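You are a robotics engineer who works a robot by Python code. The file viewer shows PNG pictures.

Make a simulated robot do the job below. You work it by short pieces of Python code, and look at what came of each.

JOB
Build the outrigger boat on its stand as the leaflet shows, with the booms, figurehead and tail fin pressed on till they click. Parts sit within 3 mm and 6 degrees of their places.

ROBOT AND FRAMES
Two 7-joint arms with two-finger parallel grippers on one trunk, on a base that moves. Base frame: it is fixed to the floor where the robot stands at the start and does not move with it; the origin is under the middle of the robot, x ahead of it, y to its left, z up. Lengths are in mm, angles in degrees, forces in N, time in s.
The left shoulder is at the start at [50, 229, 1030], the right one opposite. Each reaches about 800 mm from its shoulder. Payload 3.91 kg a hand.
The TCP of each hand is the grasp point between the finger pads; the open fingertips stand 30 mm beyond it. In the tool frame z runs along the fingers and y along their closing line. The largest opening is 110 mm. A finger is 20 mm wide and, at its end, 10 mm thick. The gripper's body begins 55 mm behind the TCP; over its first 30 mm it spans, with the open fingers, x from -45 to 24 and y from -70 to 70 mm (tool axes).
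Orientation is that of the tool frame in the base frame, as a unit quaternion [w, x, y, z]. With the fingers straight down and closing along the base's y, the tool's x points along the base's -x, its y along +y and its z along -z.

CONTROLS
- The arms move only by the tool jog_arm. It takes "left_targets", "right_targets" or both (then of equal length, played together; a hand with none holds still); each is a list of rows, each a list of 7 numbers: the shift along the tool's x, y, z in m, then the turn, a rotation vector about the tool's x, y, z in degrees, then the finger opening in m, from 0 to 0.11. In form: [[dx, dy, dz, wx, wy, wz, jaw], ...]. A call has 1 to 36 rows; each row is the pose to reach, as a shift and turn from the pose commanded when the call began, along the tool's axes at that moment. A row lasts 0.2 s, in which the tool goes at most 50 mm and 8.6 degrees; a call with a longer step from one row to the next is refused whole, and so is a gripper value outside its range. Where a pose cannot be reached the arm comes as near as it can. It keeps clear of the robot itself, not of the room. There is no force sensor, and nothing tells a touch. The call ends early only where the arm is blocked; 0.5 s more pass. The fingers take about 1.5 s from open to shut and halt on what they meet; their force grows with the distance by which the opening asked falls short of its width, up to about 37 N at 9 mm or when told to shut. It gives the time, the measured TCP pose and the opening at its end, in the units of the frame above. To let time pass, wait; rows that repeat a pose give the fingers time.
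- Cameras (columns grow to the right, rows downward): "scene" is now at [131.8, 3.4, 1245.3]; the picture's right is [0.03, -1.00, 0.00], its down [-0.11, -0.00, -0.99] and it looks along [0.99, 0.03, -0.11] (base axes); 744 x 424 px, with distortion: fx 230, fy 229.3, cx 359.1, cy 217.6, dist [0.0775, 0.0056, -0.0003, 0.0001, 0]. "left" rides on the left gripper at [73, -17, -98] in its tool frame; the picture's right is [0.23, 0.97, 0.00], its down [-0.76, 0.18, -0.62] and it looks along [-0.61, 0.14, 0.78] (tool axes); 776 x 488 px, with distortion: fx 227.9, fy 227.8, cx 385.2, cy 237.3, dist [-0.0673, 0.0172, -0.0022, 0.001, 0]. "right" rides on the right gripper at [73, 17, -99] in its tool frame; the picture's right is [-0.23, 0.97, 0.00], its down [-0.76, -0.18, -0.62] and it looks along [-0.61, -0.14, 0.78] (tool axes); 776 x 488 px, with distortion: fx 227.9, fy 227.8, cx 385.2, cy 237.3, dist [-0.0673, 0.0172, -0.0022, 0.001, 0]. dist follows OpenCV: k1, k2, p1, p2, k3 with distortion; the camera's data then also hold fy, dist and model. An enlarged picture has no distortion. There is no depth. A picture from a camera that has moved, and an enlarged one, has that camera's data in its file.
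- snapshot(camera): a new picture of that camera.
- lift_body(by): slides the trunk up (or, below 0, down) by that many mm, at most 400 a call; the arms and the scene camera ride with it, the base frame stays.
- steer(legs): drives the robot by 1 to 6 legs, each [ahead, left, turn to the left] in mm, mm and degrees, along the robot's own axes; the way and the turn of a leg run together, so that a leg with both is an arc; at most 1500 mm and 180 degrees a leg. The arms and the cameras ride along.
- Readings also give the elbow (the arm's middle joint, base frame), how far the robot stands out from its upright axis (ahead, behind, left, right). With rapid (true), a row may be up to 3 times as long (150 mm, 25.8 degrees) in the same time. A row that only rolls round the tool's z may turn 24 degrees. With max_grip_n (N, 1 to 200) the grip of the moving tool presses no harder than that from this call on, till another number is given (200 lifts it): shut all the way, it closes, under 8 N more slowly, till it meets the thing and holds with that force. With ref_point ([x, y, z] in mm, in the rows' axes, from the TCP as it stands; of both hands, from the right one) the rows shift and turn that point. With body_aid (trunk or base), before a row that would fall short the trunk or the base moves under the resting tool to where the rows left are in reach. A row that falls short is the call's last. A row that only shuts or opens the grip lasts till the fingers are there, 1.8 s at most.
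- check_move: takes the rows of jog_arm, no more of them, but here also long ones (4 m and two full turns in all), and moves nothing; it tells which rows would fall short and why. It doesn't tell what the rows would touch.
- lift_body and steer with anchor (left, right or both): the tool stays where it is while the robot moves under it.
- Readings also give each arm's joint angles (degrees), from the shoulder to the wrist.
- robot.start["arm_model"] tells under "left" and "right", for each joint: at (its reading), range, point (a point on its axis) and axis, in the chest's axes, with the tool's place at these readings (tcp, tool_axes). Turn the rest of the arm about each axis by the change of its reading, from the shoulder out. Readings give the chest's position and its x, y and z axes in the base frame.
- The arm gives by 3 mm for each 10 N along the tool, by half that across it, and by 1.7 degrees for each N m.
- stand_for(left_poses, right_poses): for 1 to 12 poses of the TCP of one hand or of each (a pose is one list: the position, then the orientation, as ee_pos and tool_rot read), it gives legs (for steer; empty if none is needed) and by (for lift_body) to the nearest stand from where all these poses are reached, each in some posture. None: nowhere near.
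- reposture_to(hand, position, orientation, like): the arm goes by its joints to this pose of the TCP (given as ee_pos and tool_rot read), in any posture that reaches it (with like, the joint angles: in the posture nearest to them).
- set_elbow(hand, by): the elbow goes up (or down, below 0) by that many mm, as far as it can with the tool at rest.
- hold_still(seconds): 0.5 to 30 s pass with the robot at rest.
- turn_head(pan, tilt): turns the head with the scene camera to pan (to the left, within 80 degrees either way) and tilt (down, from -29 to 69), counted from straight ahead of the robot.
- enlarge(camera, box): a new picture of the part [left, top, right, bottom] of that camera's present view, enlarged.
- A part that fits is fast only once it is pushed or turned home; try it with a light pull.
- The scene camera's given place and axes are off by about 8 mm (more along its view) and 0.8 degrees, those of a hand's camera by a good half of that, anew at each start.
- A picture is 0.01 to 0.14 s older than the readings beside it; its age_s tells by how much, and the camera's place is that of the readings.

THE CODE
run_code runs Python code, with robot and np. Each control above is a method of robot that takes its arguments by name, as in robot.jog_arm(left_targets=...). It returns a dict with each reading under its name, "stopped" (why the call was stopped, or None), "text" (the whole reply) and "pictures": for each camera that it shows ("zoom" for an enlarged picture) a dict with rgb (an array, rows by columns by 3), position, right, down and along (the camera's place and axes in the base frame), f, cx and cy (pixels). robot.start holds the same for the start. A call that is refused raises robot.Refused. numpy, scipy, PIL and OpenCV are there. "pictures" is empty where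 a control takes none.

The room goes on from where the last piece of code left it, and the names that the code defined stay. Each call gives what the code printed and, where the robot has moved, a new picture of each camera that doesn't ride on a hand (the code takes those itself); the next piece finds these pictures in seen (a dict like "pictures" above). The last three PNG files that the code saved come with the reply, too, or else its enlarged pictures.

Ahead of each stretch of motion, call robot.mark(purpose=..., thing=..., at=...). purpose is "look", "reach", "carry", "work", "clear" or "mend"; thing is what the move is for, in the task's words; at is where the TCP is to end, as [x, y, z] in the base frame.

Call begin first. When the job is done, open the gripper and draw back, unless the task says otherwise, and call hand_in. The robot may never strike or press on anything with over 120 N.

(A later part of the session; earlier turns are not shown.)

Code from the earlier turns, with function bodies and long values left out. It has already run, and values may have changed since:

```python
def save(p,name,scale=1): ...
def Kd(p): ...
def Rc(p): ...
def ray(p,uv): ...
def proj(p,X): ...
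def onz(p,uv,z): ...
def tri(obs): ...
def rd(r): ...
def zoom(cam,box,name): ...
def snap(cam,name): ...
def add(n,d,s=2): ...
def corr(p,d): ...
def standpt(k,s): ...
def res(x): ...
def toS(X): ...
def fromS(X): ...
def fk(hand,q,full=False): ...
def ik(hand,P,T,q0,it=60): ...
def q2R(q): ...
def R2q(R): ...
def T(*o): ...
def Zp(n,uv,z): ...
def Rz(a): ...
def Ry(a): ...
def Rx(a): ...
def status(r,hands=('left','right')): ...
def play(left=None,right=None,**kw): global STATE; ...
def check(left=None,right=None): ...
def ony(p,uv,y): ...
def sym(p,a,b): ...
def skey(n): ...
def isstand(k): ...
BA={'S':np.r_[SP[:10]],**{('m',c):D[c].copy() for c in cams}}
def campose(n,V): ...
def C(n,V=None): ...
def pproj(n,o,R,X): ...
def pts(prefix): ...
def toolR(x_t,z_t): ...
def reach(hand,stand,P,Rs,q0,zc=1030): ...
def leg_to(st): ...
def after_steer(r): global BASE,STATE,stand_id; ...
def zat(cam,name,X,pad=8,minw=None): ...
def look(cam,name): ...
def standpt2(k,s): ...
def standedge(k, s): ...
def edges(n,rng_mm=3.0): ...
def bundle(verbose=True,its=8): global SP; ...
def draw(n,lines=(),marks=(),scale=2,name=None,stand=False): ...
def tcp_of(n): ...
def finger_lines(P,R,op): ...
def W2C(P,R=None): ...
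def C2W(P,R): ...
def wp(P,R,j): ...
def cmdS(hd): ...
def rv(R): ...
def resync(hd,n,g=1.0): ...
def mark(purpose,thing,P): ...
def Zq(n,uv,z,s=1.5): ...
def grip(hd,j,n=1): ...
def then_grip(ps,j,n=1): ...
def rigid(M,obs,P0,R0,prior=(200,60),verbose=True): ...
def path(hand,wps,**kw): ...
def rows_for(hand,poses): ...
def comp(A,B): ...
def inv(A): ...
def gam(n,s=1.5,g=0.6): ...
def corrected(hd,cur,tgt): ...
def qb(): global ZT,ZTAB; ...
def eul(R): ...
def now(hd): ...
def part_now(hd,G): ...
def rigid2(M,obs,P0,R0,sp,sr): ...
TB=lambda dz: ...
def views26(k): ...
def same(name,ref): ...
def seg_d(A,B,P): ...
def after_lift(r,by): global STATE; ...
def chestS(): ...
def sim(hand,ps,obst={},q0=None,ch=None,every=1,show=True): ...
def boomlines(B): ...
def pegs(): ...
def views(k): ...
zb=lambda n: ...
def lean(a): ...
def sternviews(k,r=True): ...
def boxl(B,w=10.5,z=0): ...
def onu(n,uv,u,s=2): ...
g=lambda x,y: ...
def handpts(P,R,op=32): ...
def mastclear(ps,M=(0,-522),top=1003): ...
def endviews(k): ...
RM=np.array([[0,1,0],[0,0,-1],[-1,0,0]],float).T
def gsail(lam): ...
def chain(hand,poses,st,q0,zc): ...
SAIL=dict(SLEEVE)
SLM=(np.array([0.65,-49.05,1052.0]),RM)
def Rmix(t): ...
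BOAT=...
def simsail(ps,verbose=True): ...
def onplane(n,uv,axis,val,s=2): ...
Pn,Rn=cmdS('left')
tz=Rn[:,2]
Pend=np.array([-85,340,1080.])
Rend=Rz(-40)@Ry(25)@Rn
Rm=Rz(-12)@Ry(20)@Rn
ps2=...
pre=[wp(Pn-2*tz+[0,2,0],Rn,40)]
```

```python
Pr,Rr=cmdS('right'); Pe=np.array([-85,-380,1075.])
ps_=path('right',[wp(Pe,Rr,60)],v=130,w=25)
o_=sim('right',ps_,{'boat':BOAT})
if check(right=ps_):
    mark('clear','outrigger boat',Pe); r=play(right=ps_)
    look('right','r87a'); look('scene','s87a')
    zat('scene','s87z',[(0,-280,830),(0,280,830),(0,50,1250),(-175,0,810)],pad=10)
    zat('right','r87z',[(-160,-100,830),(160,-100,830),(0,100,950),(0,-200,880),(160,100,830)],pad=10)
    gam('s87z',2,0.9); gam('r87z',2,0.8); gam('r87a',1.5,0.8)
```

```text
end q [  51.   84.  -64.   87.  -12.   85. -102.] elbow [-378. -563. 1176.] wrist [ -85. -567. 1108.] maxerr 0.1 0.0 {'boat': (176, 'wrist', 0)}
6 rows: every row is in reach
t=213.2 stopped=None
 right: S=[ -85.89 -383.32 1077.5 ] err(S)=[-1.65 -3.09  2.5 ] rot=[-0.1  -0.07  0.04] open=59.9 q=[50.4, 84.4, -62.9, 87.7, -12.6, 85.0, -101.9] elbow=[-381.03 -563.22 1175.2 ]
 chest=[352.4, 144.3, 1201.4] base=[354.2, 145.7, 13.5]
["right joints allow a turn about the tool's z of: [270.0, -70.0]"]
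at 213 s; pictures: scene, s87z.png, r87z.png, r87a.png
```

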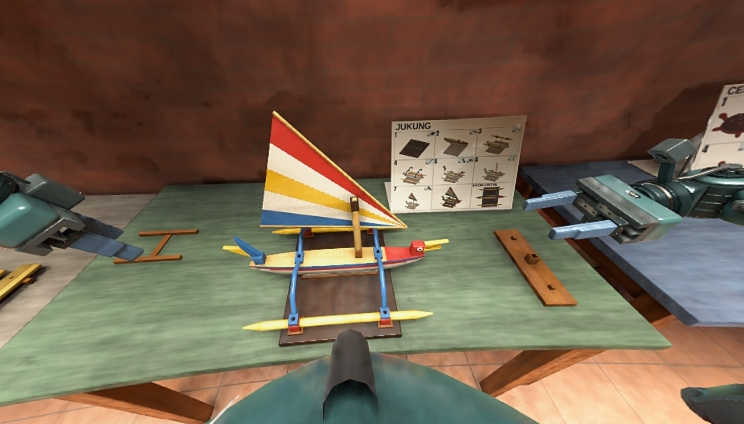

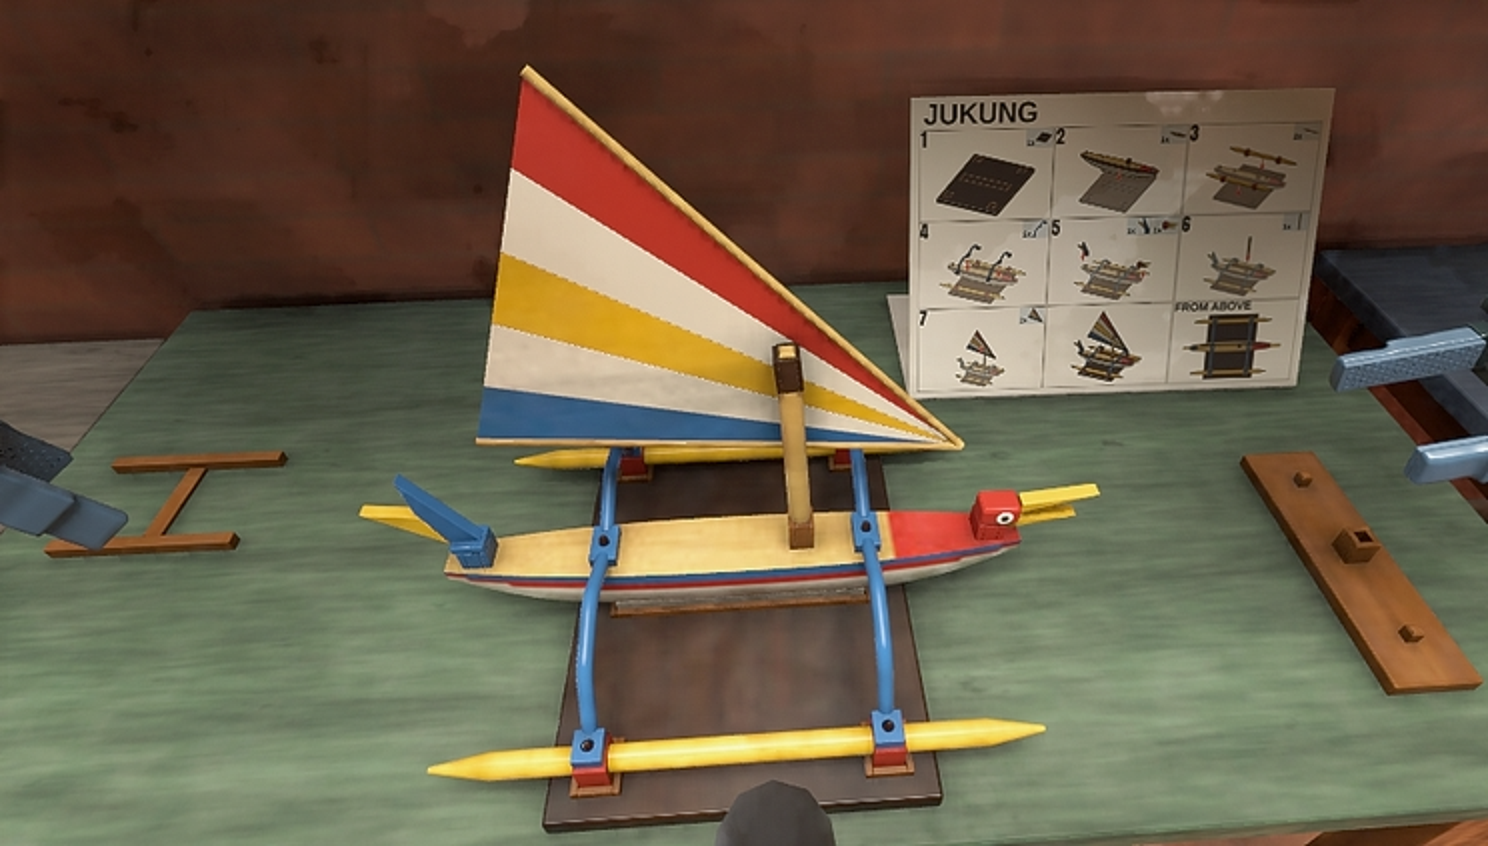

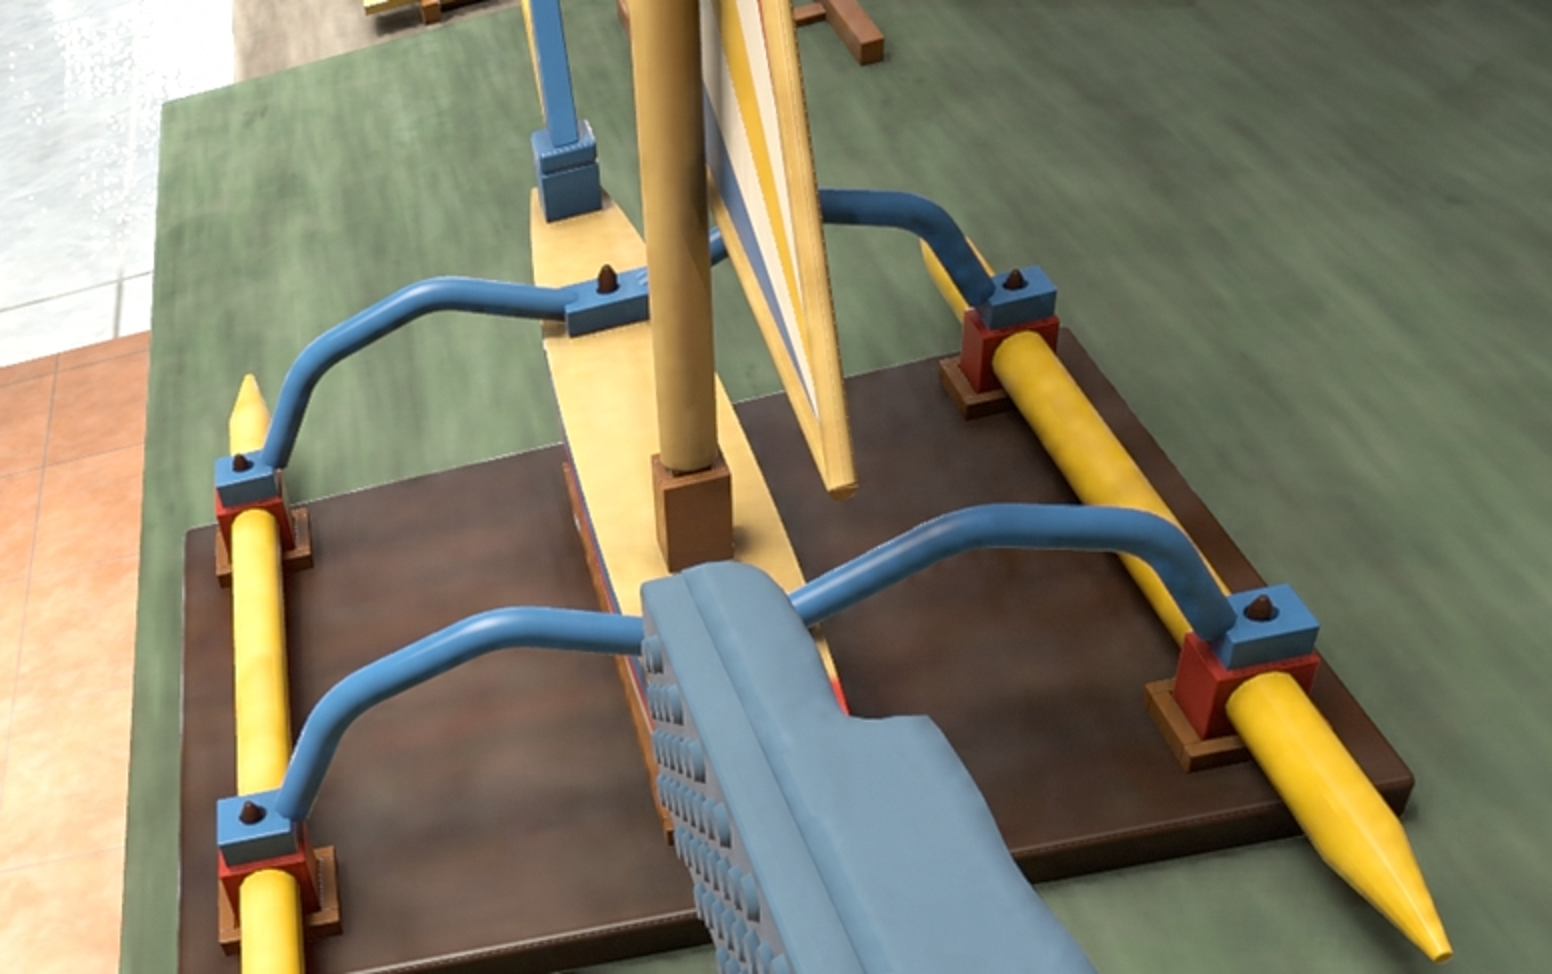

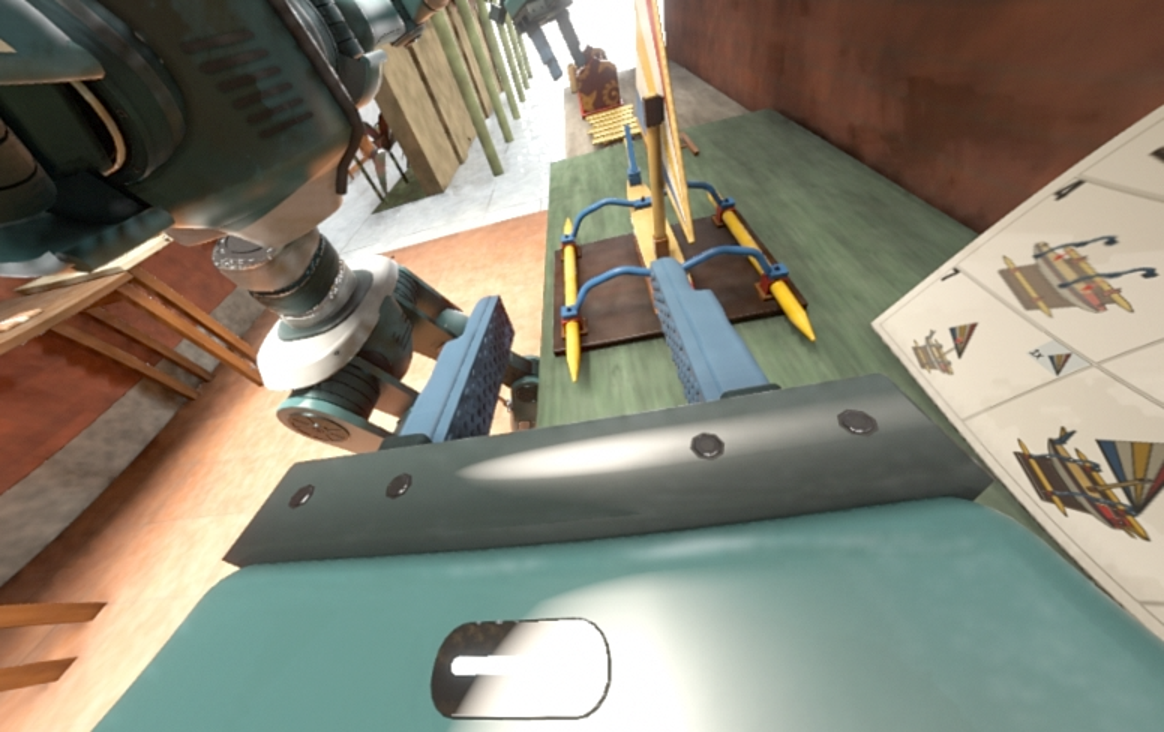

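Request:
hand_in()

```text
Handed in.
```

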